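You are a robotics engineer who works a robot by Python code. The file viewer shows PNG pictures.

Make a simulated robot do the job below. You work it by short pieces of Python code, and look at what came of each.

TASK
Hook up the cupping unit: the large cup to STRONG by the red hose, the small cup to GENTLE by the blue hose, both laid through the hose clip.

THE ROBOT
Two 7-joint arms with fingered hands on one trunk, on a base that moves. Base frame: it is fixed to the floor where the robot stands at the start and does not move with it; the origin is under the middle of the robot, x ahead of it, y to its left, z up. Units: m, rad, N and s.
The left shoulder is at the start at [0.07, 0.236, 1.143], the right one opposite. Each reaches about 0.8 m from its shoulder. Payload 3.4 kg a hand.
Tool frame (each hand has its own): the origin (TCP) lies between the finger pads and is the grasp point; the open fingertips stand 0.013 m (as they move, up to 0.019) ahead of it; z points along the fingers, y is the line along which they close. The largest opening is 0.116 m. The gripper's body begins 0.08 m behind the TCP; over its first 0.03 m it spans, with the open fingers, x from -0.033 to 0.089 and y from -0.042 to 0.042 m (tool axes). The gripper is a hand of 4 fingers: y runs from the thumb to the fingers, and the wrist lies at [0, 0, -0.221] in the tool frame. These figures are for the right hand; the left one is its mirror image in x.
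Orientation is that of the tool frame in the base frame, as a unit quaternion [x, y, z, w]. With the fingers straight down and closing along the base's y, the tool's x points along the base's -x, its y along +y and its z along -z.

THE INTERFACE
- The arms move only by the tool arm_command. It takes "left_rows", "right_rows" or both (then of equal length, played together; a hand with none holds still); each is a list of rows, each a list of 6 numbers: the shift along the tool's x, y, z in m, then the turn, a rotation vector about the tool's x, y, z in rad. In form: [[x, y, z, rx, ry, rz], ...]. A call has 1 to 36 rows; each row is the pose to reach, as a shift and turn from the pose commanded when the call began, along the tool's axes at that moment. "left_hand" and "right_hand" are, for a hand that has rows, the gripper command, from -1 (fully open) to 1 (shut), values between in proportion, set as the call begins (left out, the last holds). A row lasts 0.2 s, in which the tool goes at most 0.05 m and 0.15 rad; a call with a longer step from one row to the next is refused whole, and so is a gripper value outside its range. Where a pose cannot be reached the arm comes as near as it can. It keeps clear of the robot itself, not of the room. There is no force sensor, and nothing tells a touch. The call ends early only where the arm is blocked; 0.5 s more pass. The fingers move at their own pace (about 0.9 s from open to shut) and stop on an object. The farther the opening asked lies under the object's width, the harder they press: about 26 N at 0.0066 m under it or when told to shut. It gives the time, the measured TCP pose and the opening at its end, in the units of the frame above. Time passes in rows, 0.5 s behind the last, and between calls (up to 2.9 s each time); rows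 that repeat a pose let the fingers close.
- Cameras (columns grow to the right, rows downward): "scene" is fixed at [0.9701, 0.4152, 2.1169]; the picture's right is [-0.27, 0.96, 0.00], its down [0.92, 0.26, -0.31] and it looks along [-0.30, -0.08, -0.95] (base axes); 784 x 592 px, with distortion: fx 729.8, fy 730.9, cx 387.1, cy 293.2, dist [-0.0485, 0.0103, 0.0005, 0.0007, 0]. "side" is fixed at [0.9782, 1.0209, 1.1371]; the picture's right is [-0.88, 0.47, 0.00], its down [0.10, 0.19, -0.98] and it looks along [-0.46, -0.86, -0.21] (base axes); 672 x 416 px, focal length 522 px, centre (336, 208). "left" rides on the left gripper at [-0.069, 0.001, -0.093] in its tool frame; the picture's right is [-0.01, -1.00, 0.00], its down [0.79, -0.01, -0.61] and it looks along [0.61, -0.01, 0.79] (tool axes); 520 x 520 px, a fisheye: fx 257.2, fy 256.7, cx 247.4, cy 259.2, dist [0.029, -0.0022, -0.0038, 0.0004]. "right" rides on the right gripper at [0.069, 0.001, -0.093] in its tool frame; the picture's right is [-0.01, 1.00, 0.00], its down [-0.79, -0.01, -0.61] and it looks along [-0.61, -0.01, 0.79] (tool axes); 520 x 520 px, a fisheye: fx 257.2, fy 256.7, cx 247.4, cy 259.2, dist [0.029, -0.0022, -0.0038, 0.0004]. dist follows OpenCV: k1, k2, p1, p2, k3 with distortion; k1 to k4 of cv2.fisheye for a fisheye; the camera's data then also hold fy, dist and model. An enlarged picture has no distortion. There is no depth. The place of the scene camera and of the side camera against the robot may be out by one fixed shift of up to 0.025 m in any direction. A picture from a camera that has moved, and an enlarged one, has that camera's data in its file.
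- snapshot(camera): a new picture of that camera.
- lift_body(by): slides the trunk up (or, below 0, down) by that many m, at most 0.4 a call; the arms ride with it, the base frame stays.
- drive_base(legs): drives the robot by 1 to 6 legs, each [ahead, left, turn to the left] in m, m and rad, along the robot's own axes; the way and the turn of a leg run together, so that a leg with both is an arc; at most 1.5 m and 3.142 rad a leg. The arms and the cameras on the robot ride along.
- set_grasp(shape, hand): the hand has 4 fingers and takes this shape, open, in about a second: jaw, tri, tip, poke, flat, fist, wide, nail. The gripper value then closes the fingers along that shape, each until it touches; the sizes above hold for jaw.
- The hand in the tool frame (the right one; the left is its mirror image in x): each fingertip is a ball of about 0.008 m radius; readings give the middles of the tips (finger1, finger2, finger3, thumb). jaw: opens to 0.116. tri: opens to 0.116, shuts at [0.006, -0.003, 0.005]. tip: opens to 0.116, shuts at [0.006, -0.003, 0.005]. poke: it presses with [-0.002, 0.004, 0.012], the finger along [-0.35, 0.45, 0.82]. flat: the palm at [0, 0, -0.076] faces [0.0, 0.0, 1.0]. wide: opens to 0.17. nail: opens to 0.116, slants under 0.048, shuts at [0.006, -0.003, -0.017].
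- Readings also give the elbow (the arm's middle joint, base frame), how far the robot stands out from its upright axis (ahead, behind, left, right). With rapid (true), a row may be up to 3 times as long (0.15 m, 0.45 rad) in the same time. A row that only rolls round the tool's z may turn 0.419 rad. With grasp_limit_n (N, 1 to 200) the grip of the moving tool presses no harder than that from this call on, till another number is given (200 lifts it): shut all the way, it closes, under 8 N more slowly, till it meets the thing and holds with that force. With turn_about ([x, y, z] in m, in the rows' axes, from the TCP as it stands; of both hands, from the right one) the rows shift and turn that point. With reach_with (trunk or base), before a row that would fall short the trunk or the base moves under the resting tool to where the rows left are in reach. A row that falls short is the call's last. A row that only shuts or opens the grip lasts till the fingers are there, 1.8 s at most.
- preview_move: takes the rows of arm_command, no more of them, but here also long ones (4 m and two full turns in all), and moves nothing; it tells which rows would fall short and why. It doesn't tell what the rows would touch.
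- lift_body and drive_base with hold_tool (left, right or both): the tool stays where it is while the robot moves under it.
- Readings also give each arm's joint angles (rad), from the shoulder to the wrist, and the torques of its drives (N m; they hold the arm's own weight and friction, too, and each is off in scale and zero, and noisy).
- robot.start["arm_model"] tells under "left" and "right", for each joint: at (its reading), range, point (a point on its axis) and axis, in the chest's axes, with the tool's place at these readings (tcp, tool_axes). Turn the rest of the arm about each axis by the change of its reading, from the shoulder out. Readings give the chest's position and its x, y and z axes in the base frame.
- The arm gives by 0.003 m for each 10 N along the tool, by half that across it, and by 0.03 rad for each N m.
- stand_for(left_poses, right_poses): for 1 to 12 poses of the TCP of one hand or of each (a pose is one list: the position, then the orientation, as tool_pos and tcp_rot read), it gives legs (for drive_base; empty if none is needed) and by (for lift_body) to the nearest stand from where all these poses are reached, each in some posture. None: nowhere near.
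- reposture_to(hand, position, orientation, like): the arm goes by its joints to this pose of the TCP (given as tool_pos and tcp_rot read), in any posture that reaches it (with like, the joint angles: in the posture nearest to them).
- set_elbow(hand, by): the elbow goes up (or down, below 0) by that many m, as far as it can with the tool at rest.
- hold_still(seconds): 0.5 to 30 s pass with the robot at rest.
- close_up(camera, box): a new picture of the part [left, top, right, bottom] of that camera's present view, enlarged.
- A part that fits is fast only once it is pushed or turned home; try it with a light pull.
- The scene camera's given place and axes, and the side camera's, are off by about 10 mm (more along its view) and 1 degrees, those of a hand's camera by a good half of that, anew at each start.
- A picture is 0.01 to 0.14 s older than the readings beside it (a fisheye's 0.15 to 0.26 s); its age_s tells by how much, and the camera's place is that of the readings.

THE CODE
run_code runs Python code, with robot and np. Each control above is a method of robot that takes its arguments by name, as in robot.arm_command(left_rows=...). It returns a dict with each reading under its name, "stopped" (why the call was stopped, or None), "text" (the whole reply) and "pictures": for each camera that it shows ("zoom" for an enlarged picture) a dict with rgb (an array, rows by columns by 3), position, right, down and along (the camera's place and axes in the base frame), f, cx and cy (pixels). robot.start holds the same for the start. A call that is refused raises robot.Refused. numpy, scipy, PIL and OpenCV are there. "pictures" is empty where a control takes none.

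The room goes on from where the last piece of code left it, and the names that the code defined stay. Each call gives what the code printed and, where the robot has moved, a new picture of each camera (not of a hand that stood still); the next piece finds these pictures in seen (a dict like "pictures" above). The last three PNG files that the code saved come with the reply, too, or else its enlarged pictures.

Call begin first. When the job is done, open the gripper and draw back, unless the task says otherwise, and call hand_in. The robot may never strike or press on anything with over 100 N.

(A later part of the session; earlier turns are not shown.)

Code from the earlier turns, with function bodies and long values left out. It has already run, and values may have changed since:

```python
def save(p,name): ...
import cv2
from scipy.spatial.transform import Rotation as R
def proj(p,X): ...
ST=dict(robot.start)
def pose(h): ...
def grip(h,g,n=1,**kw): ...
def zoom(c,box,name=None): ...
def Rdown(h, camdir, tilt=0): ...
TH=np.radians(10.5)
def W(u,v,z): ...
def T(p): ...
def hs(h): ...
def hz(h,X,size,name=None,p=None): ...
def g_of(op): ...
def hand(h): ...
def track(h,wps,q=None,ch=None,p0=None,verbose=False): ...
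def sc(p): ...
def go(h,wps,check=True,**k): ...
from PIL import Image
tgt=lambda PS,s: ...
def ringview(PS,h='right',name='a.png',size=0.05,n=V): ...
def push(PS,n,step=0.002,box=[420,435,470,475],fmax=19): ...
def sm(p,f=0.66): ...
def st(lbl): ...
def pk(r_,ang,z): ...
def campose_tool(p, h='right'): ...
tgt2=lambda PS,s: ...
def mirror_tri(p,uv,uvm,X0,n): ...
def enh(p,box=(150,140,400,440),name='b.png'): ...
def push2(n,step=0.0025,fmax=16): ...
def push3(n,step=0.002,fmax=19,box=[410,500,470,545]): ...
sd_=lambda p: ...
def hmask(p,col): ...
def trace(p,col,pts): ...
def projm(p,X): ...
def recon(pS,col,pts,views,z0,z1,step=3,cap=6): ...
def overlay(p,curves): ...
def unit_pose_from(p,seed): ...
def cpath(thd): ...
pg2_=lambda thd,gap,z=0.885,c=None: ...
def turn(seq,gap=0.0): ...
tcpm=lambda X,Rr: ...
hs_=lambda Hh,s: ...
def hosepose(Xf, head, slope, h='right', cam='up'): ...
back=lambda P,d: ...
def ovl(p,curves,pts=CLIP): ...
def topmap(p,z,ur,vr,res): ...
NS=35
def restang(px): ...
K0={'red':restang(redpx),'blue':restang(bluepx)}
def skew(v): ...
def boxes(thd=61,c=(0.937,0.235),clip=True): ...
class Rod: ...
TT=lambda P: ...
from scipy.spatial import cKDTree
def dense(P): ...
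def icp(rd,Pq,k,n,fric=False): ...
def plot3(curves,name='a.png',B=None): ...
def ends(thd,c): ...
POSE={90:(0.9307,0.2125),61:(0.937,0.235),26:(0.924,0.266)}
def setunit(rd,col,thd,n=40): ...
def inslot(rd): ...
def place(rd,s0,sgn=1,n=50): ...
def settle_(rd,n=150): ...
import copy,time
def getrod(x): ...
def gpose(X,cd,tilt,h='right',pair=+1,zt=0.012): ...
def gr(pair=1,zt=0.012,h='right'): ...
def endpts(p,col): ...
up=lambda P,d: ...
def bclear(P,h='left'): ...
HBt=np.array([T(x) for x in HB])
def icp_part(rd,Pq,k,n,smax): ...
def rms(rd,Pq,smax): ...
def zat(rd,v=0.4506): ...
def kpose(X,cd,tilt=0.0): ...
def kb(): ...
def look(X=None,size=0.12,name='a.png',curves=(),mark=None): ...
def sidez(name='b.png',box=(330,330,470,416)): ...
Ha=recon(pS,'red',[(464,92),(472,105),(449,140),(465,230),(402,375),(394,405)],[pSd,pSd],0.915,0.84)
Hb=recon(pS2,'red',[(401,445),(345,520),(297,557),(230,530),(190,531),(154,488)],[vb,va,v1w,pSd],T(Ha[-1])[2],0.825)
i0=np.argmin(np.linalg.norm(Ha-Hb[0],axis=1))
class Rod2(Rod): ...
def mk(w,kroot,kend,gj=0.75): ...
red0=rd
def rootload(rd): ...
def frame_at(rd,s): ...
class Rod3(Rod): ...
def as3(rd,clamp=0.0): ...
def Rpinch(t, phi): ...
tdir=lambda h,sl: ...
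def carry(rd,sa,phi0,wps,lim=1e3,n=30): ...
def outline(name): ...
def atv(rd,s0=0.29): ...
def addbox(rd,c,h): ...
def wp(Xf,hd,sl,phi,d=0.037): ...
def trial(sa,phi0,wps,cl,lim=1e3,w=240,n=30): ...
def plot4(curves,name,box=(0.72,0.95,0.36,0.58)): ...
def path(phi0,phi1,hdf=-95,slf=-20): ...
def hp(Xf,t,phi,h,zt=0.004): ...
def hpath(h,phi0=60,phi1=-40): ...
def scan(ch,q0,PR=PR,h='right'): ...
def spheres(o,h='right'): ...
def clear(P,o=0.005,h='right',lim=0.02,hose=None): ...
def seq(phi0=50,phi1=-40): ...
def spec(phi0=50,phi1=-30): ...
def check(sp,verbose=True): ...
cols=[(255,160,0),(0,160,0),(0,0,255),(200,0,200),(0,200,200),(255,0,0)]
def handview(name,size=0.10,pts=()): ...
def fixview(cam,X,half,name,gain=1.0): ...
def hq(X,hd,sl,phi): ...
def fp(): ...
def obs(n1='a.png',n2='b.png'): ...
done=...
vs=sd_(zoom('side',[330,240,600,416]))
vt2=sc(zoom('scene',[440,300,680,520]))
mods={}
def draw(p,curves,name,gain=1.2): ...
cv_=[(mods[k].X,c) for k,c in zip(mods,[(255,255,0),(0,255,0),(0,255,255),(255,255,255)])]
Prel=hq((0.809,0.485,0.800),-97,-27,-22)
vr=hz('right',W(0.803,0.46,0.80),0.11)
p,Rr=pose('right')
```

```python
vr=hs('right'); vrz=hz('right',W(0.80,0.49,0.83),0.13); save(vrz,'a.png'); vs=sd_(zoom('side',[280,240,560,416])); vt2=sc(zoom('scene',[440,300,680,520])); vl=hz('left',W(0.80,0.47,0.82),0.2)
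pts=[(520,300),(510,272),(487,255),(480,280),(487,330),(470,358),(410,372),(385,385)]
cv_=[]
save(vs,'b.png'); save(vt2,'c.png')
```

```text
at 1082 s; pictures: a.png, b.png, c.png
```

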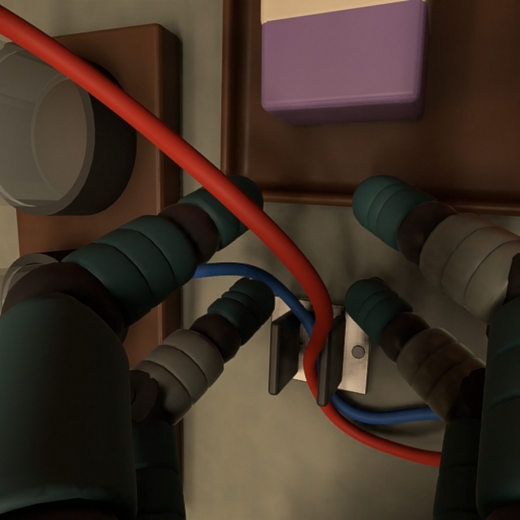

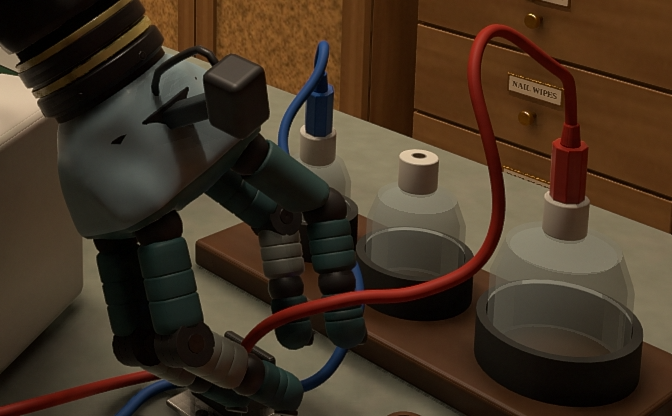

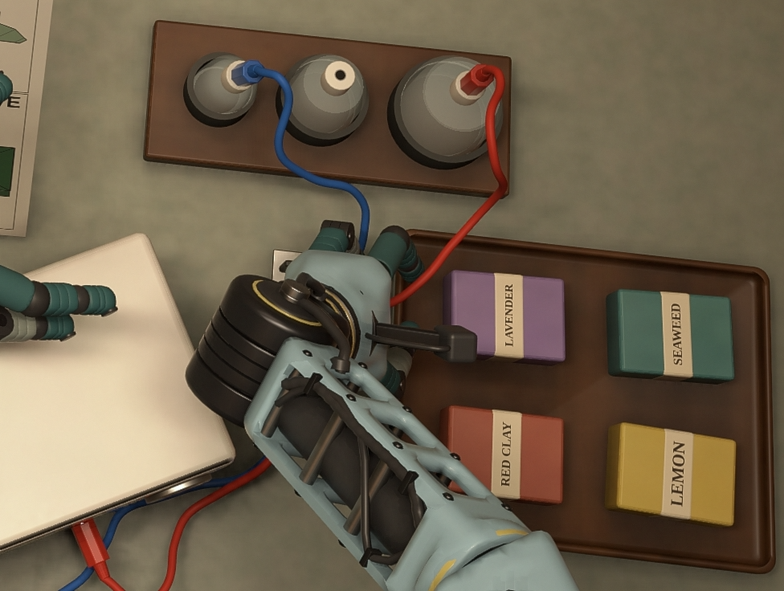

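```python
Hn=recon(vrz,'red',[(10,30),(230,197),(322,310),(312,365)],[vs,vs,vt2,vl],0.87,0.803); Hnt=np.array([T(x) for x in Hn])
for i in range(0,len(Hn),2): print(i*5,Hnt[i])
p,Rr=pose('right'); print([T(p+Rr.apply(t)) for t in ST['right_fingertips']]); print(clear(pose('right'),0.0233,hose={'red':Hnt}))
save(overlay(vs,[Hn]),'a.png')
```

```text
0 [0.7582 0.5421 0.878 ]
10 [0.7664 0.5377 0.8757]
20 [0.7752 0.534  0.874 ]
30 [0.7834 0.5286 0.873 ]
40 [0.7917 0.523  0.8728]
50 [0.7988 0.5164 0.8711]
60 [0.8052 0.5095 0.8678]
70 [0.8111 0.5025 0.8641]
80 [0.8157 0.4953 0.8592]
90 [0.8184 0.4884 0.8525]
100 [0.8163 0.4848 0.8435]
110 [0.8136 0.4818 0.8343]
120 [0.811  0.4788 0.8251]
130 [0.8084 0.4758 0.816 ]
140 [0.8058 0.4727 0.8068]
150 [0.8036 0.4693 0.7977]
160 [0.8023 0.4649 0.7889]
170 [0.8017 0.4568 0.7834]
180 [0.8004 0.4482 0.7859]
190 [0.8011 0.4446 0.7951]
[array([0.8304, 0.5131, 0.8335]), array([0.8258, 0.481 , 0.815 ]), array([0.7882, 0.4784, 0.8283]), array([0.7921, 0.512 , 0.8458])]
['wallN/fing 14', 'wallF/fing 12', 'soap/fing 14', 'red/fing 6']
at 1082 s; pictures: a.png
```

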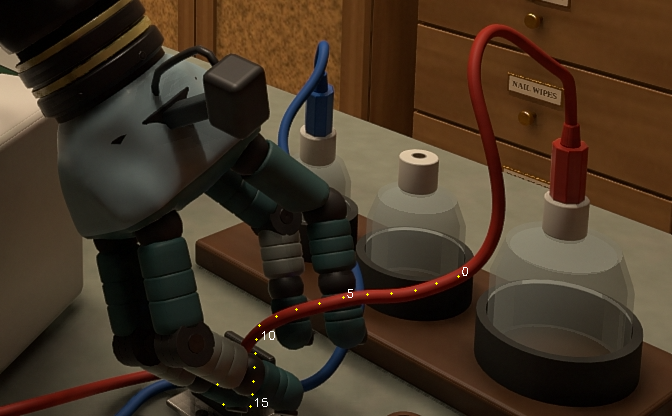

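```python
p,Rr=pose('right'); yv=Rr.apply([0,1,0]); print(T(yv))
P1_=(p+yv*0.016+W(-0.002,-0.006,0.006),Rr); print(clear(P1_,0.06,hose={'red':Hnt[:22]}))
P2_=(P1_[0]+W(0,-0.012,0.025),Rr); print(clear(P2_,0.06,hose={'red':Hnt[:22]}))
P3_=(P2_[0]+W(0.0,-0.010,0.04),Rr); print(clear(P3_,0.06,hose={'red':Hnt[:22]}))
P4_=(P3_[0]+W(0.03,0,0.05),Rr); print(clear(P4_,0.06,hose={'red':Hnt[:22]}))
go('right',[P1_],step=0.005,grip=g_of(0.06),hold=1); go('right',[P2_,P3_,P4_],step=0.008)
save(hs('right'),'c.png'); obs()
```

```text
[ 0.9433  0.059  -0.3267]
['wallN/fing 18', 'unit/box 14', 'soap2/fing 17', 'red/fing 10']
['unit/box 16', 'red/fing 14']
[]
[]
right at T [0.8231 0.4877 0.8334] err [-0.7 -0.8 -1.8] rot err 0.0 open 0.0594 q [1.107, 0.693, -1.958, 1.251, 0.665, -1.028, -1.969]
right at T [0.8535 0.4647 0.949 ] err [-0.2 -1.7 -1.2] rot err 0.0 open 0.0597 q [1.344, 0.942, -1.941, 1.782, 0.714, -1.333, -1.967]
at 1087 s; pictures: scene, right, side, c.png, a.png, b.png
```

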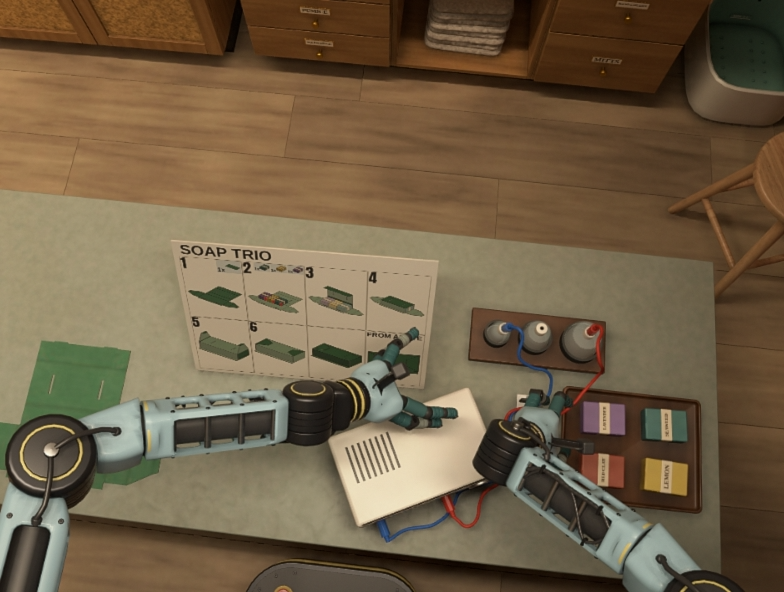

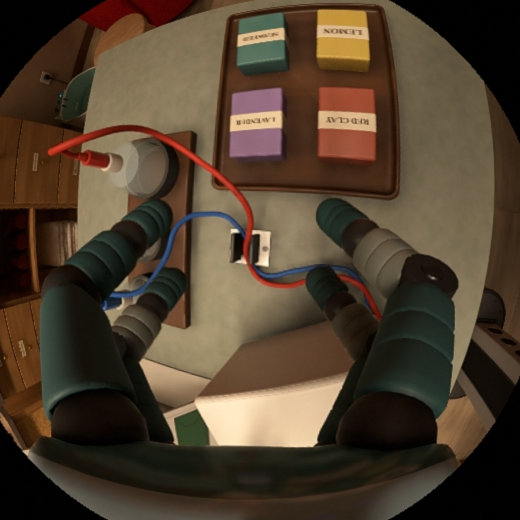

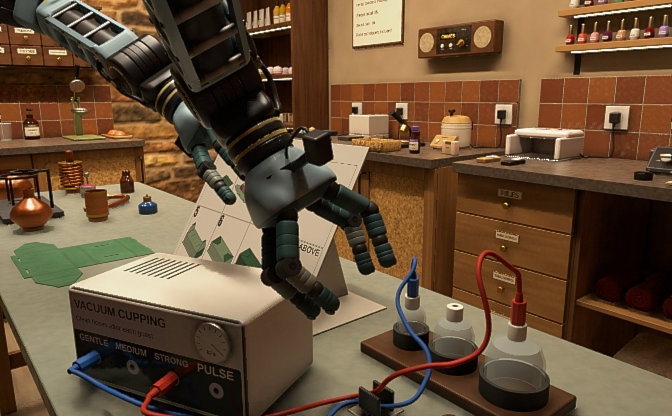

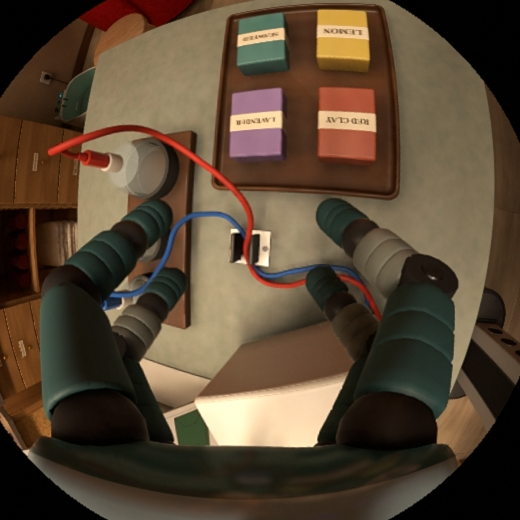

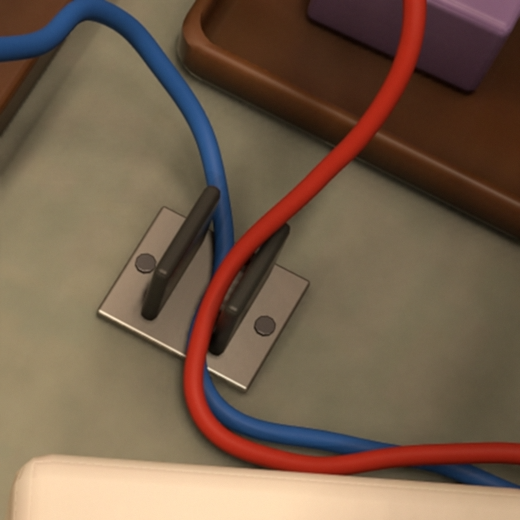

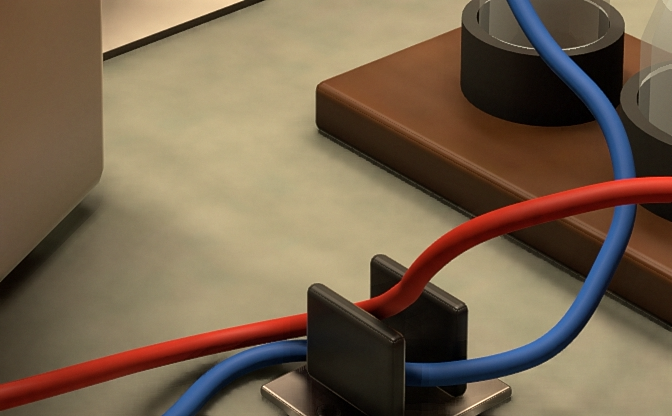

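```python
vr1=hz('right',W(0.80,0.47,0.83),0.17); vr1n=hz('right',W(0.80,0.45,0.80),0.08)
go('right',[(W(0.95,0.50,1.0),Rdown('right',TH+np.radians(225),-0.1)),(W(1.06,0.50,1.0),Rdown('right',TH+np.radians(200),0.0))])
vr2=hz('right',W(0.86,0.45,0.82),0.30,'c.png')
pS=sc(zoom('scene',[400,290,720,560],'a.png')); pSd=sd_(zoom('side',[100,230,580,416],'b.png')); pSdn=sd_(zoom('side',[290,330,440,416])); vl=hz('left',W(0.81,0.46,0.82),0.25)
```

```text
right at T [1.0614 0.5044 1.003 ] err [1.4 4.4 3. ] rot err 0.002 open 0.0598 q [1.285, 1.824, -1.73, 2.313, 1.318, -1.203, -1.393]
at 1090 s; pictures: scene, right, side, c.png, a.png, b.png
```

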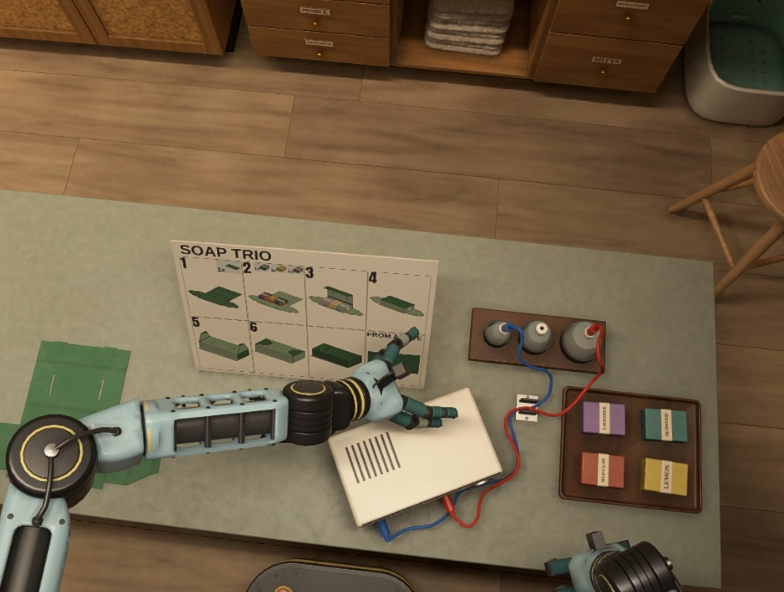

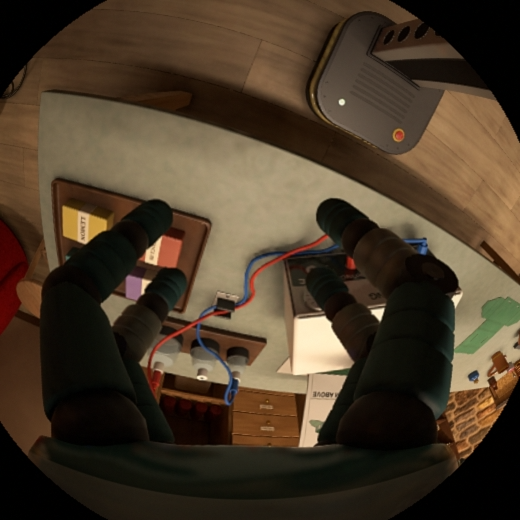

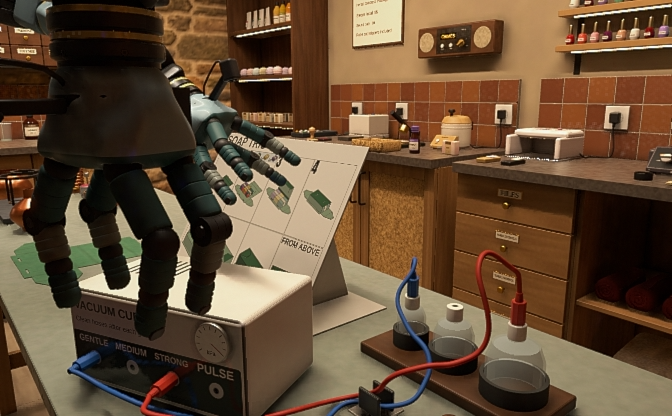

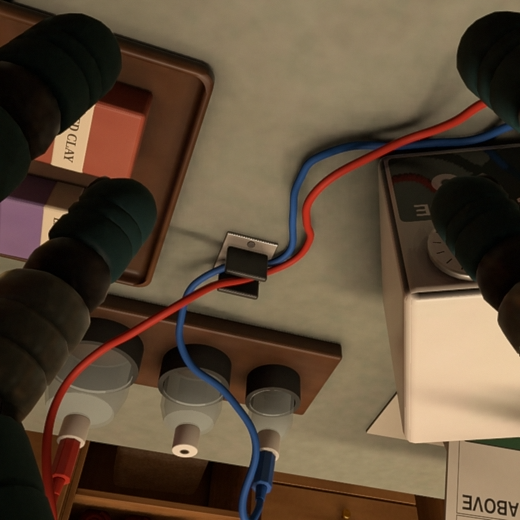

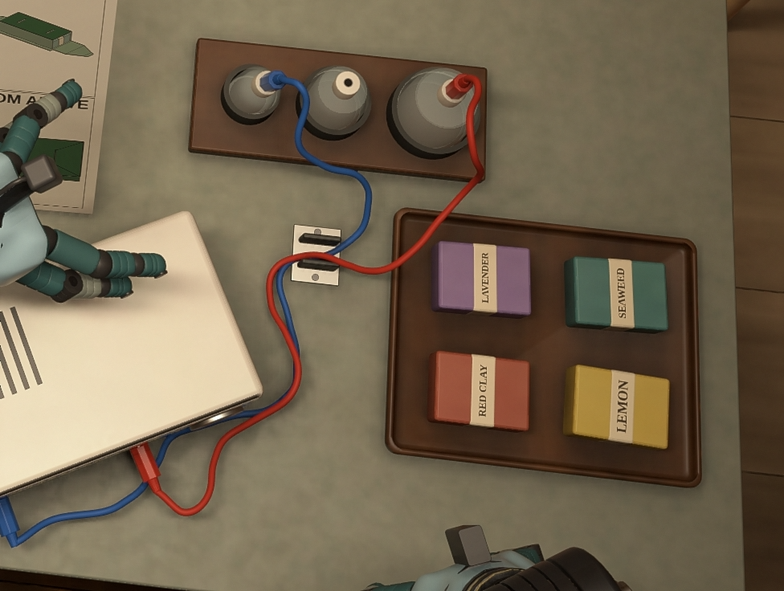

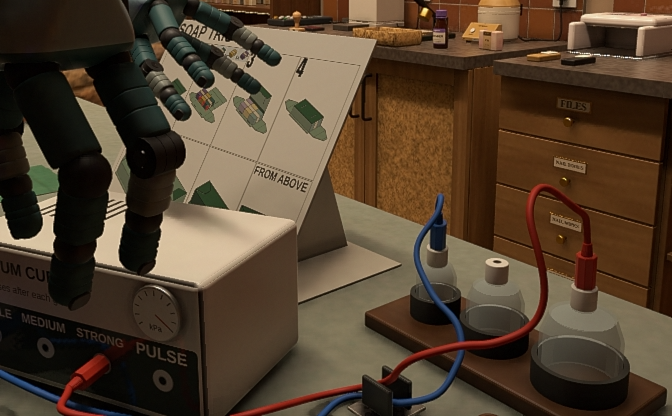

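```python
HR=recon(pS,'red',[(466,82),(475,80),(470,120),(481,176),(390,270),(310,255),(270,290),(297,370),(222,440),(190,512),(155,487)],[pSd,pSd,pSdn,vr1,vr2,vl],0.917,0.825,step=2); HRt=np.array([T(x) for x in HR]); print(len(HR))
for i in range(0,len(HR),4): print(i//2,HRt[i])
save(overlay(pSd,[HR]),'a.png'); save(overlay(vr2,[HR]),'b.png')
```

```text
152
0 [0.6706 0.5399 0.911 ]
2 [0.6838 0.5469 0.9152]
4 [0.6965 0.5402 0.927 ]
6 [0.7035 0.535  0.945 ]
8 [0.7105 0.53   0.963 ]
10 [0.7246 0.5271 0.9739]
12 [0.7416 0.5315 0.9659]
14 [0.7429 0.5379 0.9472]
16 [0.7503 0.5455 0.9318]
18 [0.7485 0.5491 0.9123]
20 [0.7497 0.5492 0.8925]
22 [0.7607 0.5418 0.8779]
24 [0.7757 0.5303 0.8718]
26 [0.7921 0.519  0.8706]
28 [0.8066 0.5063 0.8656]
30 [0.8176 0.4929 0.8563]
32 [0.8178 0.4797 0.8414]
34 [0.8127 0.4669 0.8271]
36 [0.806  0.4525 0.8149]
38 [0.8043 0.436  0.8043]
40 [0.8087 0.4203 0.7934]
42 [0.8242 0.4095 0.7897]
44 [0.8436 0.41   0.7937]
46 [0.8607 0.4167 0.8012]
48 [0.8767 0.4248 0.8099]
50 [0.8944 0.4307 0.8169]
52 [0.9137 0.4294 0.8199]
54 [0.9276 0.4203 0.8122]
56 [0.9385 0.4051 0.8052]
58 [0.9492 0.3898 0.798 ]
60 [0.9628 0.3758 0.7986]
62 [0.9786 0.3698 0.8083]
64 [0.9824 0.3674 0.8277]
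66 [0.9852 0.3652 0.8474]
68 [0.9973 0.364  0.8552]
70 [1.0107 0.3598 0.8422]
72 [1.0181 0.3518 0.8257]
74 [1.0137 0.3378 0.8163]
at 1090 s; pictures: a.png, b.png
```

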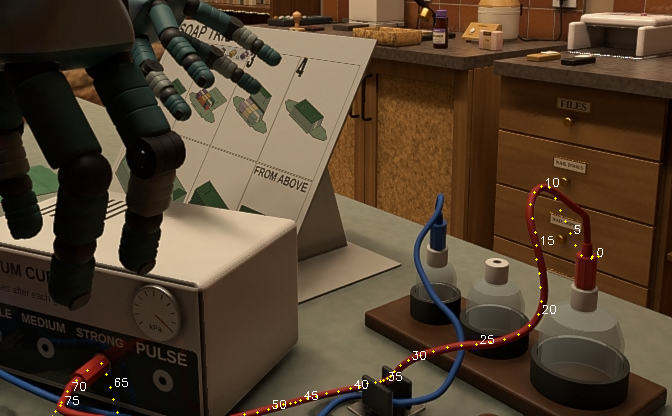

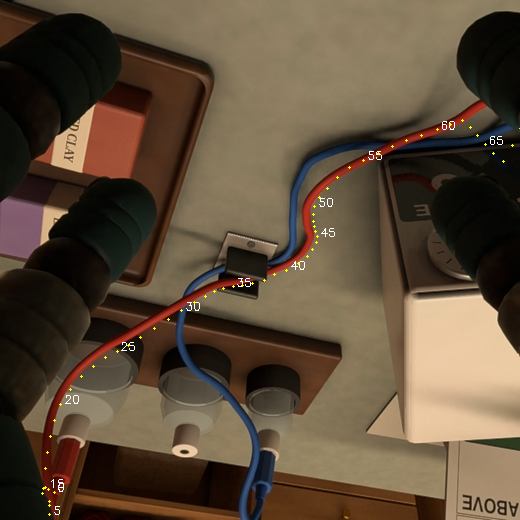

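```python
HRair=np.array([T(x) for x in np.r_[Ha[:i0],Hb]])
Hc=np.r_[[[0.6745,0.541,0.916],[0.679,0.543,0.936],[0.695,0.537,0.955]],HRt[18:124],[[0.985,0.366,0.80],[1.005,0.361,0.808],[1.018,0.35,0.818],[1.014,0.334,0.824],[1.005,0.323,0.825]]].copy()
m=(Hc[:,2]<0.88)&(Hc[:,0]<0.95); Hc[m,2]-=0.003
print(len(dense(Hc))/20)
def mk3(w,gj,kr=2,ke=2):
    rd=as3(red0,0); rd.w=w; rd.K[1:,0]=gj/rd.l; rd.K[0]=np.array([0,kr,kr])/rd.l; rd.kend=ke; addbox(rd,(0.7996,0.45,0.78),(0.02,0.03,0.014)); rd.anc=None; return rd
def tocur(rd):
    rd=copy.deepcopy(rd); r0=rd.root.copy(); a0=rd.ax.copy(); D=dense(Hc); G1=np.array([np.interp(rd.sp/rd.sp[-1]*(len(D)-1),np.arange(len(D)),D[:,i]) for i in range(3)]).T; G0=rd.P.copy(); k=np.full(len(rd.P),3e3)
    for i in range(50):
        f=(i+1)/50; rd.root=r0+(np.array([0.6745,0.541,0.916])-r0)*f; rd.ax=a0+(np.array([0,0.02,1.])-a0)*f; rd.ax/=np.linalg.norm(rd.ax); rd.fk(); G=G0+(G1-G0)*f; G[:,2]+=0.04*np.sin(np.pi*f)*np.sin(np.pi*rd.sp/rd.sp[-1]); rd.step((k,G),mx=0.008,fric=False)
    e=icp(rd,Hc,2e4,25); e=icp(rd,Hc,2e3,20); rd.anc=None; return rd,e
t0=time.time(); fits={}
for w in (150,240):
    for gj in (0.4,0.75,2.0):
        for cl in (0,1e3):
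            rd=mk3(w,gj); icp(rd,HRair,2e3,30); 
            if cl: rd.tw0=[(0,rd.Rm[0].copy(),60*gj/0.75,cl),(NS-1,rd.Rm[-1].copy(),60*gj/0.75,cl)]
            r1=copy.deepcopy(rd); r1.anc=None; settle_(r1,80); ea=rms(r1,HRair,1)
            r2,e=tocur(rd); settle_(r2,100); fits[w,gj,cl]=r2; print(w,gj,cl,'air %.1f cur guided %.1f free %.1f'%(ea*1e3,e*1e3,rms(r2,Hc,1)*1e3),inslot(r2),round(time.time()-t0))
```

```text
68.55
150 0.4 0 air 14.7 cur guided 4.4 free 74.3 out 2
150 0.4 1000.0 air 15.6 cur guided 4.5 free 75.1 out 4
150 0.75 0 air 16.0 cur guided 4.6 free 75.9 out 6
150 0.75 1000.0 air 17.0 cur guided 4.2 free 77.6 out 8
150 2.0 0 air 23.9 cur guided 5.4 free 80.8 out 10
150 2.0 1000.0 air 17.8 cur guided 4.9 free 78.2 out 12
240 0.4 0 air 12.5 cur guided 4.4 free 65.5 out 14
240 0.4 1000.0 air 10.4 cur guided 4.4 free 67.3 out 17
240 0.75 0 air 11.7 cur guided 4.5 free 67.6 out 19
240 0.75 1000.0 air 11.0 cur guided 4.4 free 70.6 out 21
240 2.0 0 air 16.6 cur guided 5.3 free 72.5 out 23
240 2.0 1000.0 air 14.2 cur guided 4.9 free 13.1 s 36-37 v 0.441-0.435 z 0.811-0.806 25
at 1090 s; pictures: none, as the robot has not moved
```

```python
from scipy.optimize import minimize
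rA=mk3(240,1.5); icp(rA,HRair,2e3,40); E0,E1=rA.Rm[0].copy(),rA.Rm[-1].copy(); rA.tw0=[(0,E0,100,1e3),(NS-1,E1,100,1e3)]
rC,_=tocur(rA); rC.B=boxes(26,POSE[26],clip=False); rC.anc=None
DA,DC=dense(HRair),dense(Hc); trA,trC=cKDTree(DA),cKDTree(DC)
def setp(rd,x):
    w,gj,a0,a1,kr,ks=x; rd.w=w; rd.K[1:,0]=gj/rd.l; rd.K[0]=np.array([0,kr,kr])/rd.l; rd.kend=kr
    rd.Q0=R.from_rotvec(np.c_[np.zeros((NS,2)),K0['red']*ks]).as_matrix()
    rd.tw0=[(0,E0@R.from_rotvec([a0,0,0]).as_matrix(),2*gj/rd.l,1e3),(NS-1,E1@R.from_rotvec([a1,0,0]).as_matrix(),2*gj/rd.l,1e3)]
def soft(rd,D,tr,k,n,pin=None):
    kk=np.full(len(rd.P),float(k))
    for i in range(n):
        d,j=tr.query(rd.P); k2=kk.copy()
        if pin is not None: k2[np.linalg.norm(rd.P-pin,axis=1)<0.012]=1e5
        rd.step((k2,D[j]),fric=False,damp=60,mx=0.006)
    return np.sqrt((tr.query(rd.P)[0]**2).mean())
pin=np.array([0.805,0.443,0.806])
def cost(x,keep_=False):
    a,c=copy.deepcopy(rA),copy.deepcopy(rC); setp(a,x); setp(c,x); ea=soft(a,DA,trA,100,25); ec=soft(c,DC,trC,100,25,pin)
    return (a,c,ea,ec) if keep_ else np.hypot(ea,ec)*1e3
dec=lambda y:(240*np.exp(y[0]),1.5*np.exp(y[1]),y[2],y[3],2*np.exp(y[4]),1+0.3*y[5])
t0=time.time(); print(cost(dec(np.zeros(6))),time.time()-t0)
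o=minimize(lambda y:cost(dec(y)),np.zeros(6),method='Nelder-Mead',options=dict(maxfev=160,initial_simplex=np.r_[np.zeros((1,6)),np.eye(6)*0.5])); xb=dec(o.x); print(np.round(xb,2),o.fun,time.time()-t0)
a,c,ea,ec=cost(xb,True); print(ea,ec,a.tor,c.tor)
plot3([(HRair,(0,0,0),2),(a.X,(255,0,0),1),(Hc,(0,0,0),2),(c.X,(0,160,0),1)],'a.png',B=boxes(26,POSE[26]))
```

```text
14.53204051266491 0.3475198745727539
[285.06   0.38   0.92  -1.03   1.74   1.01] 10.913730559699486 52.742456674575806
0.007805244568107539 0.007628084422825052 [(np.float64(0.008815563951685229), np.float64(0.34282709708540837)), (np.float64(-0.1082512133693093), np.float64(-4.209764620705751))] [(np.float64(0.017707826980985775), np.float64(0.6886369326855729)), (np.float64(-0.10654586093020596), np.float64(-4.14344543461516))]
at 1090 s; pictures: a.png
```

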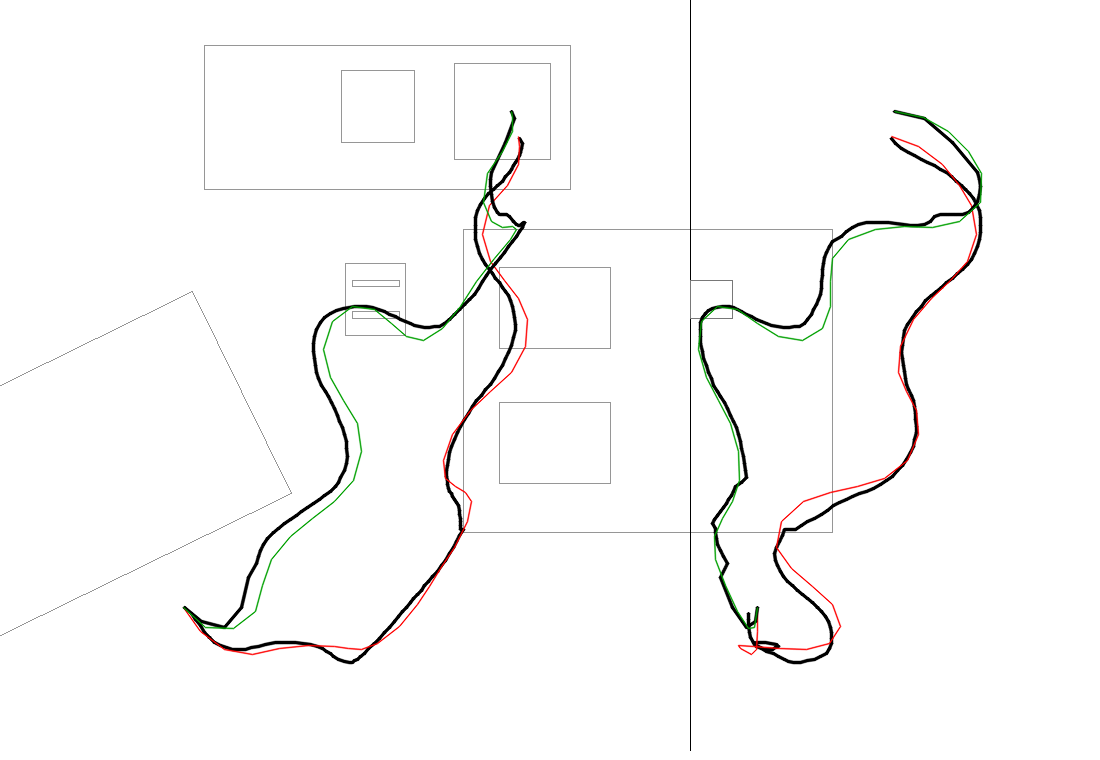

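```python
def fitfix(gj):
    d2=lambda y:(240*np.exp(y[0]),gj,y[1],y[2],2.0,1+0.3*y[3])
    o=minimize(lambda y:cost(d2(y)),np.zeros(4),method='Nelder-Mead',options=dict(maxfev=50,initial_simplex=np.r_[np.zeros((1,4)),np.eye(4)*0.5])); return d2(o.x),o.fun
t0=time.time(); xs=[xb]
for gj in (0.8,2.0):
    x,f=fitfix(gj); xs.append(x); print(np.round(x,2),round(f,1),round(time.time()-t0))
def withclip(c,mu=1.0,floor=0.014):
    c=copy.deepcopy(c); c.B=boxes(26,POSE[26]); addbox(c,(0.7996,0.45,0.78),(0.02,0.02,floor)); c.anc=None; c.mu=mu; return c
def place2(rd,s0,z=0.798,n=30):
    ia=np.argmin(abs(rd.sp-(s0-0.016))); ib=ia+5; k=np.zeros(len(rd.P)); k[[ia,ib]]=3e5; a0,b0=rd.P[ia].copy(),rd.P[ib].copy(); G=rd.P.copy(); h=np.linalg.norm(b0-a0)/2
    for i in range(n+25):
        f=min(1,(i+1)/n); G[ia]=a0+(np.array([0.803,0.4506+h,z])-a0)*f; G[ib]=b0+(np.array([0.803,0.4506-h,z])-b0)*f; rd.step((k,G),mx=0.006,fric=False)
    Fa,Fb=np.round(k[ia]*(G[ia]-rd.P[ia])),np.round(k[ib]*(G[ib]-rd.P[ib])); rd.anc=None; return Fa,Fb
mods3=[cost(x,True)[1] for x in xs]; out3={}
for j,c in enumerate(mods3):
    r_=withclip(c); settle_(r_,100); print(j,'as is',inslot(r_))
    for s0 in (0.32,0.34,0.36,0.38,0.40):
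        r_=withclip(c); Fa,Fb=place2(r_,s0); settle_(r_,120); out3[j,s0]=r_; print(j,s0,Fa,Fb,Fa+Fb,inslot(r_),round(time.time()-t0))
```

```text
[295.42   0.8    0.76  -0.37   2.     1.04] 11.5 16
[304.84   2.     0.53  -0.07   2.     1.06] 12.6 33
0 as is out
0 0.32 [ 139.  -20. -305.] [-377.  -97.   30.] [-238. -117. -275.] s 30-34 v 0.466-0.436 z 0.808-0.798 36
0 0.34 [ -73.  -27. -104.] [-244.  -38.   51.] [-317.  -65.  -53.] s 32-35 v 0.466-0.436 z 0.800-0.797 37
0 0.36 [-227.  -48. -112.] [-170.   37.   76.] [-397.  -11.  -36.] s 34-37 v 0.466-0.435 z 0.800-0.797 38
0 0.38 [-116.    0. -279.] [-344.   39.  212.] [-460.   39.  -67.] s 36-39 v 0.466-0.435 z 0.808-0.797 39
0 0.4 [ 259.  185. -348.] [-813.   10.  152.] [-554.  195. -196.] s 36-41 v 0.458-0.438 z 0.839-0.800 40
1 as is s 36-38 v 0.444-0.435 z 0.809-0.799
1 0.32 [ -27.  -68. -388.] [-269.  -92.  157.] [-296. -160. -231.] s 30-34 v 0.466-0.436 z 0.805-0.796 42
1 0.34 [-269.  -44. -192.] [-101.  -58.  117.] [-370. -102.  -75.] s 32-36 v 0.466-0.435 z 0.800-0.797 44
1 0.36 [-330.  -38. -275.] [-98.   8. 182.] [-428.  -30.  -93.] s 34-38 v 0.465-0.436 z 0.803-0.797 45
1 0.38 [-139.   15. -436.] [-371.   30.  341.] [-510.   45.  -95.] s 36-39 v 0.452-0.435 z 0.819-0.799 46
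1 0.4 [ 261.  212. -470.] [-887.   11.  246.] [-626.  223. -224.] s 36-40 v 0.462-0.439 z 0.830-0.800 47
2 as is s 36-38 v 0.446-0.436 z 0.811-0.800
2 0.32 [-145. -119. -529.] [-151. -114.  310.] [-296. -233. -219.] s 30-34 v 0.466-0.435 z 0.809-0.797 49
2 0.34 [-342.  -61. -368.] [-19. -98. 240.] [-361. -159. -128.] s 32-36 v 0.466-0.436 z 0.802-0.796 50
2 0.36 [-346.  -23. -430.] [-81. -25. 269.] [-427.  -48. -161.] s 34-38 v 0.466-0.435 z 0.805-0.796 51
2 0.38 [-127.   13. -566.] [-403.   26.  417.] [-530.   39. -149.] s 37-39 v 0.455-0.435 z 0.816-0.798 53
2 0.4 [ 295.  210. -579.] [-941.   22.  349.] [-646.  232. -230.] s 36-40 v 0.465-0.440 z 0.826-0.800 54
at 1090 s; pictures: none, as the robot has not moved
```

```python
def vary(c,dr=(0,0,0),tw=0.0,n=20):
    c=withclip(c); r0=c.root.copy(); (m0,R0_,k0_,l0_),e1=c.tw0
    ia=np.argmin(np.linalg.norm(c.P-pin,axis=1)); k=np.zeros(len(c.P)); k[ia]=3e5; G=c.P.copy()
    for i in range(n):
        f=(i+1)/n; c.root=r0+np.array(dr)*f; c.fk(); c.tw0=[(m0,R0_@R.from_rotvec([tw*f,0,0]).as_matrix(),k0_,l0_),e1]; c.step((k,G),mx=0.006,fric=False)
    return c
t0=time.time()
for nm,kw in (('base',{}),('+u3',dict(dr=(0.03,0,0))),('-u3',dict(dr=(-0.03,0,0))),('+v3',dict(dr=(0,0.03,0))),('-v3',dict(dr=(0,-0.03,0))),('tw+.45',dict(tw=0.45)),('tw-.45',dict(tw=-0.45)),('tw+1.5',dict(tw=1.5)),('tw-1.5',dict(tw=-1.5))):
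    for j in (1,2):
        s=''
        for s0 in (0.327,0.34,0.353):
            r_=vary(mods3[j],**kw); Fa,Fb=place2(r_,s0); s+=' | %.3f a(%4d,%4d) b(%4d,%4d)'%(s0,Fa[0],Fa[2],Fb[0],Fb[2])
        print(nm,j,s)
print(time.time()-t0)
plot4([(out3[j,0.34].X,c,2) for j,c in zip(range(3),cols)]+[(Hc,(0,0,0),1)],'a.png')
```

```text
base 1  | 0.327 a(-109,-267) b(-215, 160) | 0.340 a(-269,-192) b(-101, 117) | 0.353 a(-303,-242) b(-109, 166)
base 2  | 0.327 a(-219,-441) b(-102, 284) | 0.340 a(-342,-368) b( -19, 240) | 0.353 a(-331,-404) b( -77, 292)
+u3 1  | 0.327 a(-194,-161) b(-190,  71) | 0.340 a(-349, -69) b( -72,  35) | 0.353 a(-393,-140) b( -65,  95)
+u3 2  | 0.327 a(-310,-308) b( -75, 171) | 0.340 a(-419,-248) b(   3, 139) | 0.353 a(-412,-301) b( -47, 209)
-u3 1  | 0.327 a(  26,-398) b(-252, 234) | 0.340 a(-138,-330) b(-146, 195) | 0.353 a(-168,-361) b(-170, 236)
-u3 2  | 0.327 a( -73,-595) b(-146, 377) | 0.340 a(-213,-511) b( -62, 334) | 0.353 a(-204,-525) b(-129, 371)
+v3 1  | 0.327 a(-139,-307) b(-173, 184) | 0.340 a(-301,-239) b( -62, 145) | 0.353 a(-334,-285) b( -75, 197)
+v3 2  | 0.327 a(-288,-531) b( -35, 355) | 0.340 a(-412,-449) b(  46, 307) | 0.353 a(-386,-473) b( -25, 351)
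-v3 1  | 0.327 a( -57,-259) b(-262, 150) | 0.340 a(-212,-177) b(-149, 107) | 0.353 a(-248,-225) b(-155, 151)
-v3 2  | 0.327 a(-123,-394) b(-180, 241) | 0.340 a(-252,-324) b( -93, 200) | 0.353 a(-257,-362) b(-139, 252)
tw+.45 1  | 0.327 a(-162,-235) b(-171, 159) | 0.340 a(-314,-177) b( -56, 120) | 0.353 a(-331,-236) b( -78, 173)
tw+.45 2  | 0.327 a(-262,-452) b( -60, 328) | 0.340 a(-376,-377) b(  20, 275) | 0.353 a(-354,-408) b( -48, 319)
tw-.45 1  | 0.327 a( -55,-305) b(-255, 164) | 0.340 a(-216,-223) b(-145, 123) | 0.353 a(-264,-261) b(-144, 165)
tw-.45 2  | 0.327 a(-177,-440) b(-143, 256) | 0.340 a(-309,-367) b( -56, 219) | 0.353 a(-312,-403) b(-104, 275)
tw+1.5 1  | 0.327 a(-235,-255) b( -79, 203) | 0.340 a(-352,-220) b(  13, 174) | 0.353 a(-331,-271) b( -46, 222)
tw+1.5 2  | 0.327 a(-260,-621) b( -25, 483) | 0.340 a(-380,-514) b(  58, 428) | 0.353 a(-350,-497) b( -23, 438)
tw-1.5 1  | 0.327 a(  47,-349) b(-328, 153) | 0.340 a(-113,-268) b(-224, 120) | 0.353 a(-176,-290) b(-219, 157)
tw-1.5 2  | 0.327 a( -88,-407) b(-244, 206) | 0.340 a(-245,-339) b(-141, 173) | 0.353 a(-279,-364) b(-167, 236)
27.211153745651245
at 1090 s; pictures: a.png
```

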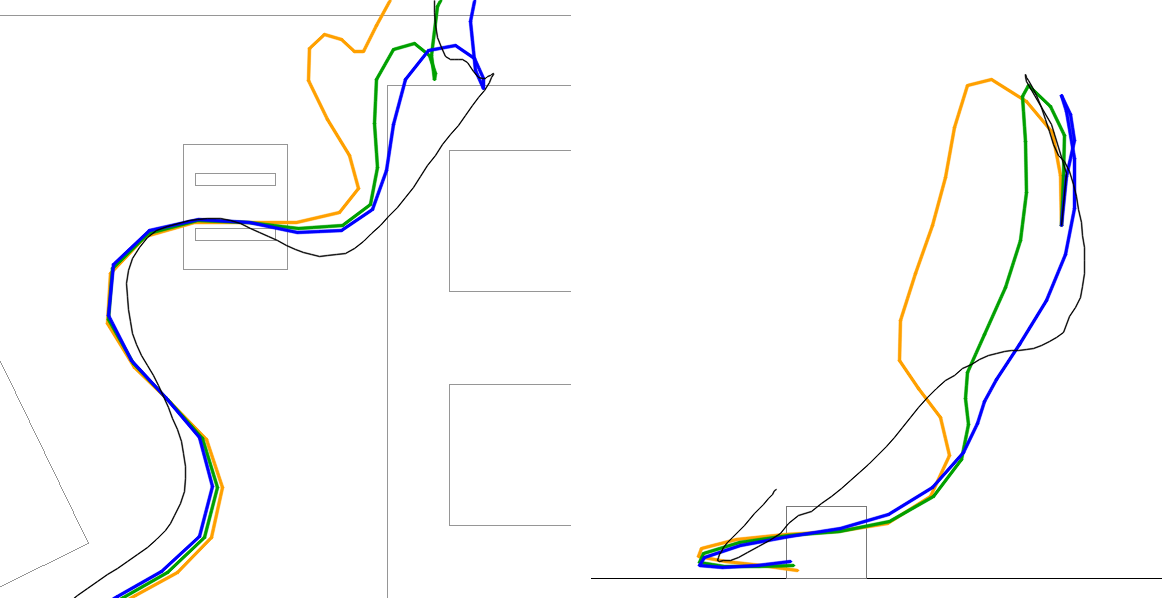

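```python
Hcd=dense(Hc); ptc=lambda s: Hcd[int(s*20)]
for s in range(24,40): print(s,np.round(ptc(s),4), np.round(dense(mods3[1].X)[s*20],4))
def spec2(phi0,phi1,sl=-35,hd=-88):
    return [((0.806,0.484,0.825),(-55+hd)/2,(-30+sl)/2,(phi0+phi1)/2),((0.804,0.485,0.800),hd,sl,phi1),((0.810,0.485,0.800),hd-4,sl,phi1)]
for j in (1,2):
    for sa in (0.263,0.27,0.276):
        r_=withclip(mods3[j]); soft(r_,DC,trC,3e3,10); r_.anc=None
        F,tq,out=carry(r_,sa,25,[wp(*x) for x in spec2(25,-25)],8,n=14); a=atv(r_); settle_(r_,120); print(j,sa,F,round(tq,1),a,'| free',inslot(r_)); out3['p',j,sa]=(r_,out)
r_,out=out3['p',2,0.27]; plot4([(o,c,2) for o,c in zip(out,cols)]+[(r_.X,(0,0,0),1)],'a.png')
for x in spec2(25,-25): print(clear(hq(*x),0.005))
```

```text
24 [0.7876 0.522  0.868 ] [0.7901 0.5162 0.8746]
25 [0.7958 0.5163 0.8668] [0.7987 0.5111 0.8747]
26 [0.803  0.5098 0.8645] [0.807  0.5058 0.8738]
27 [0.8096 0.5032 0.861 ] [0.8148 0.5002 0.8711]
28 [0.8155 0.4966 0.8563] [0.8211 0.4943 0.8667]
29 [0.818  0.4896 0.8499] [0.8252 0.4881 0.8601]
30 [0.8185 0.4829 0.8424] [0.827  0.4821 0.8528]
31 [0.817  0.4767 0.8347] [0.8258 0.4762 0.8448]
32 [0.8143 0.4704 0.8275] [0.823  0.4708 0.8371]
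33 [0.8112 0.4635 0.8209] [0.8184 0.4656 0.8299]
34 [0.8078 0.4564 0.8148] [0.8138 0.4602 0.8229]
35 [0.8049 0.4486 0.8092] [0.8092 0.4544 0.8161]
36 [0.8042 0.4401 0.8043] [0.8064 0.4477 0.8095]
37 [0.8048 0.4328 0.7977] [0.8051 0.4403 0.803 ]
38 [0.8069 0.4245 0.7925] [0.8073 0.433  0.7972]
39 [0.8114 0.4167 0.7883] [0.812  0.4259 0.792 ]
1 0.263 [-192.  114. -350.] 8.0 32.3:(0.803,0.796) 34.0:(0.798,0.796) 35.5:(0.795,0.797) | free s 32-36 v 0.466-0.436 z 0.804-0.797
1 0.27 [-274.   83. -272.] 7.2 33.0:(0.804,0.797) 34.6:(0.800,0.797) 36.1:(0.800,0.796) | free s 33-36 v 0.466-0.435 z 0.802-0.797
1 0.276 [-306.  -44. -214.] 5.1 33.5:(0.805,0.797) 35.0:(0.803,0.797) 36.6:(0.804,0.796) | free s 33-37 v 0.466-0.436 z 0.799-0.796
2 0.263 [-203.  184. -450.] 8.0 32.3:(0.804,0.797) 34.0:(0.799,0.796) 35.5:(0.797,0.796) | free s 32-36 v 0.466-0.435 z 0.807-0.796
2 0.27 [-280.   75. -401.] 7.1 33.0:(0.804,0.797) 34.6:(0.801,0.796) 36.1:(0.800,0.796) | free s 33-36 v 0.466-0.436 z 0.804-0.796
2 0.276 [-320. -125. -332.] 3.9 33.5:(0.805,0.797) 35.1:(0.803,0.797) 36.6:(0.804,0.796) | free s 33-37 v 0.466-0.435 z 0.803-0.796
['wallN/fing 13', 'wallF/fing 17']
['table/fing 9', 'wallN/fing 2', 'wallF/fing 10', 'unit/wrist 14', 'tray/fing 11', 'soap/fing 7']
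['table/fing 9', 'wallN/fing 4', 'wallF/fing 6', 'unit/wrist 11', 'tray/fing 11', 'soap/fing 7']
at 1090 s; pictures: a.png
```

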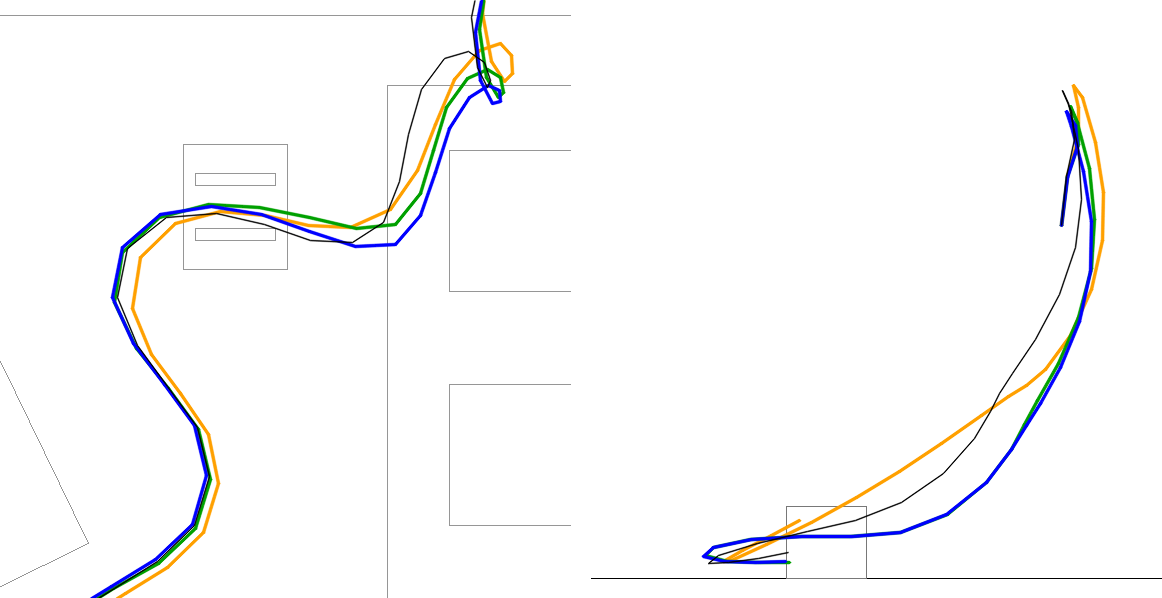

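```python
go('left',[(W(0.80,0.21,1.03),pose('left')[1])])
Xf1,Xr1=ptc(29.9),ptc(26.1); t1=Xf1-Xr1; P0=hp(Xf1,t1,10,'right',zt=0.005); HBn=HBt.copy()
for d in (0,0.015,0.03,0.06): print(d,clear(back(P0,d),0.035,hose={'red':Hc,'blue':HBn[:46]}))
wps=[(W(0.95,0.48,1.0),Rdown('right',TH+np.radians(250),-0.2)),up(back(P0,0.07),0.02)]
track('right',wps+[P0]); go('right',wps,grip=g_of(0.035)); go('right',[back(P0,0.02)],step=0.01)
v2=handview('a.png'); fixview('side',pose('right')[0],70,'b.png',1.5); vl=hz('left',W(0.806,0.48,0.84),0.13,'c.png')
```

```text
left at T [0.7998 0.208  1.0276] err [-0.2 -2.  -2.4] rot err 0.0 open 0.1159 q [1.492, 0.332, -2.002, 1.518, -2.238, 0.258, -0.869]
0 ['red/fing 11', 'blue/fing 16']
0.015 ['red/fing 16']
0.03 []
0.06 []
[ 1.15  0.54 -1.92  1.04  0.88 -1.23 -2.71] worst 0.0002 maxstep 0.08 min|q6| 1.23 elbow [1.06 0.47 1.22] wrist [0.84 0.37 1.04]
right at T [0.8196 0.4521 0.9329] err [-1.3 -1.2 -1.4] rot err 0.005 open 0.0346 q [1.34, 0.63, -1.955, 1.375, 0.939, -1.436, -2.62]
right at T [0.8152 0.4825 0.8743] err [1.1 0.1 0.1] rot err 0.002 open 0.0346 q [1.213, 0.576, -1.97, 1.152, 0.899, -1.271, -2.66]
at 1098 s; pictures: scene, right, left, side, a.png, b.png, c.png
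```

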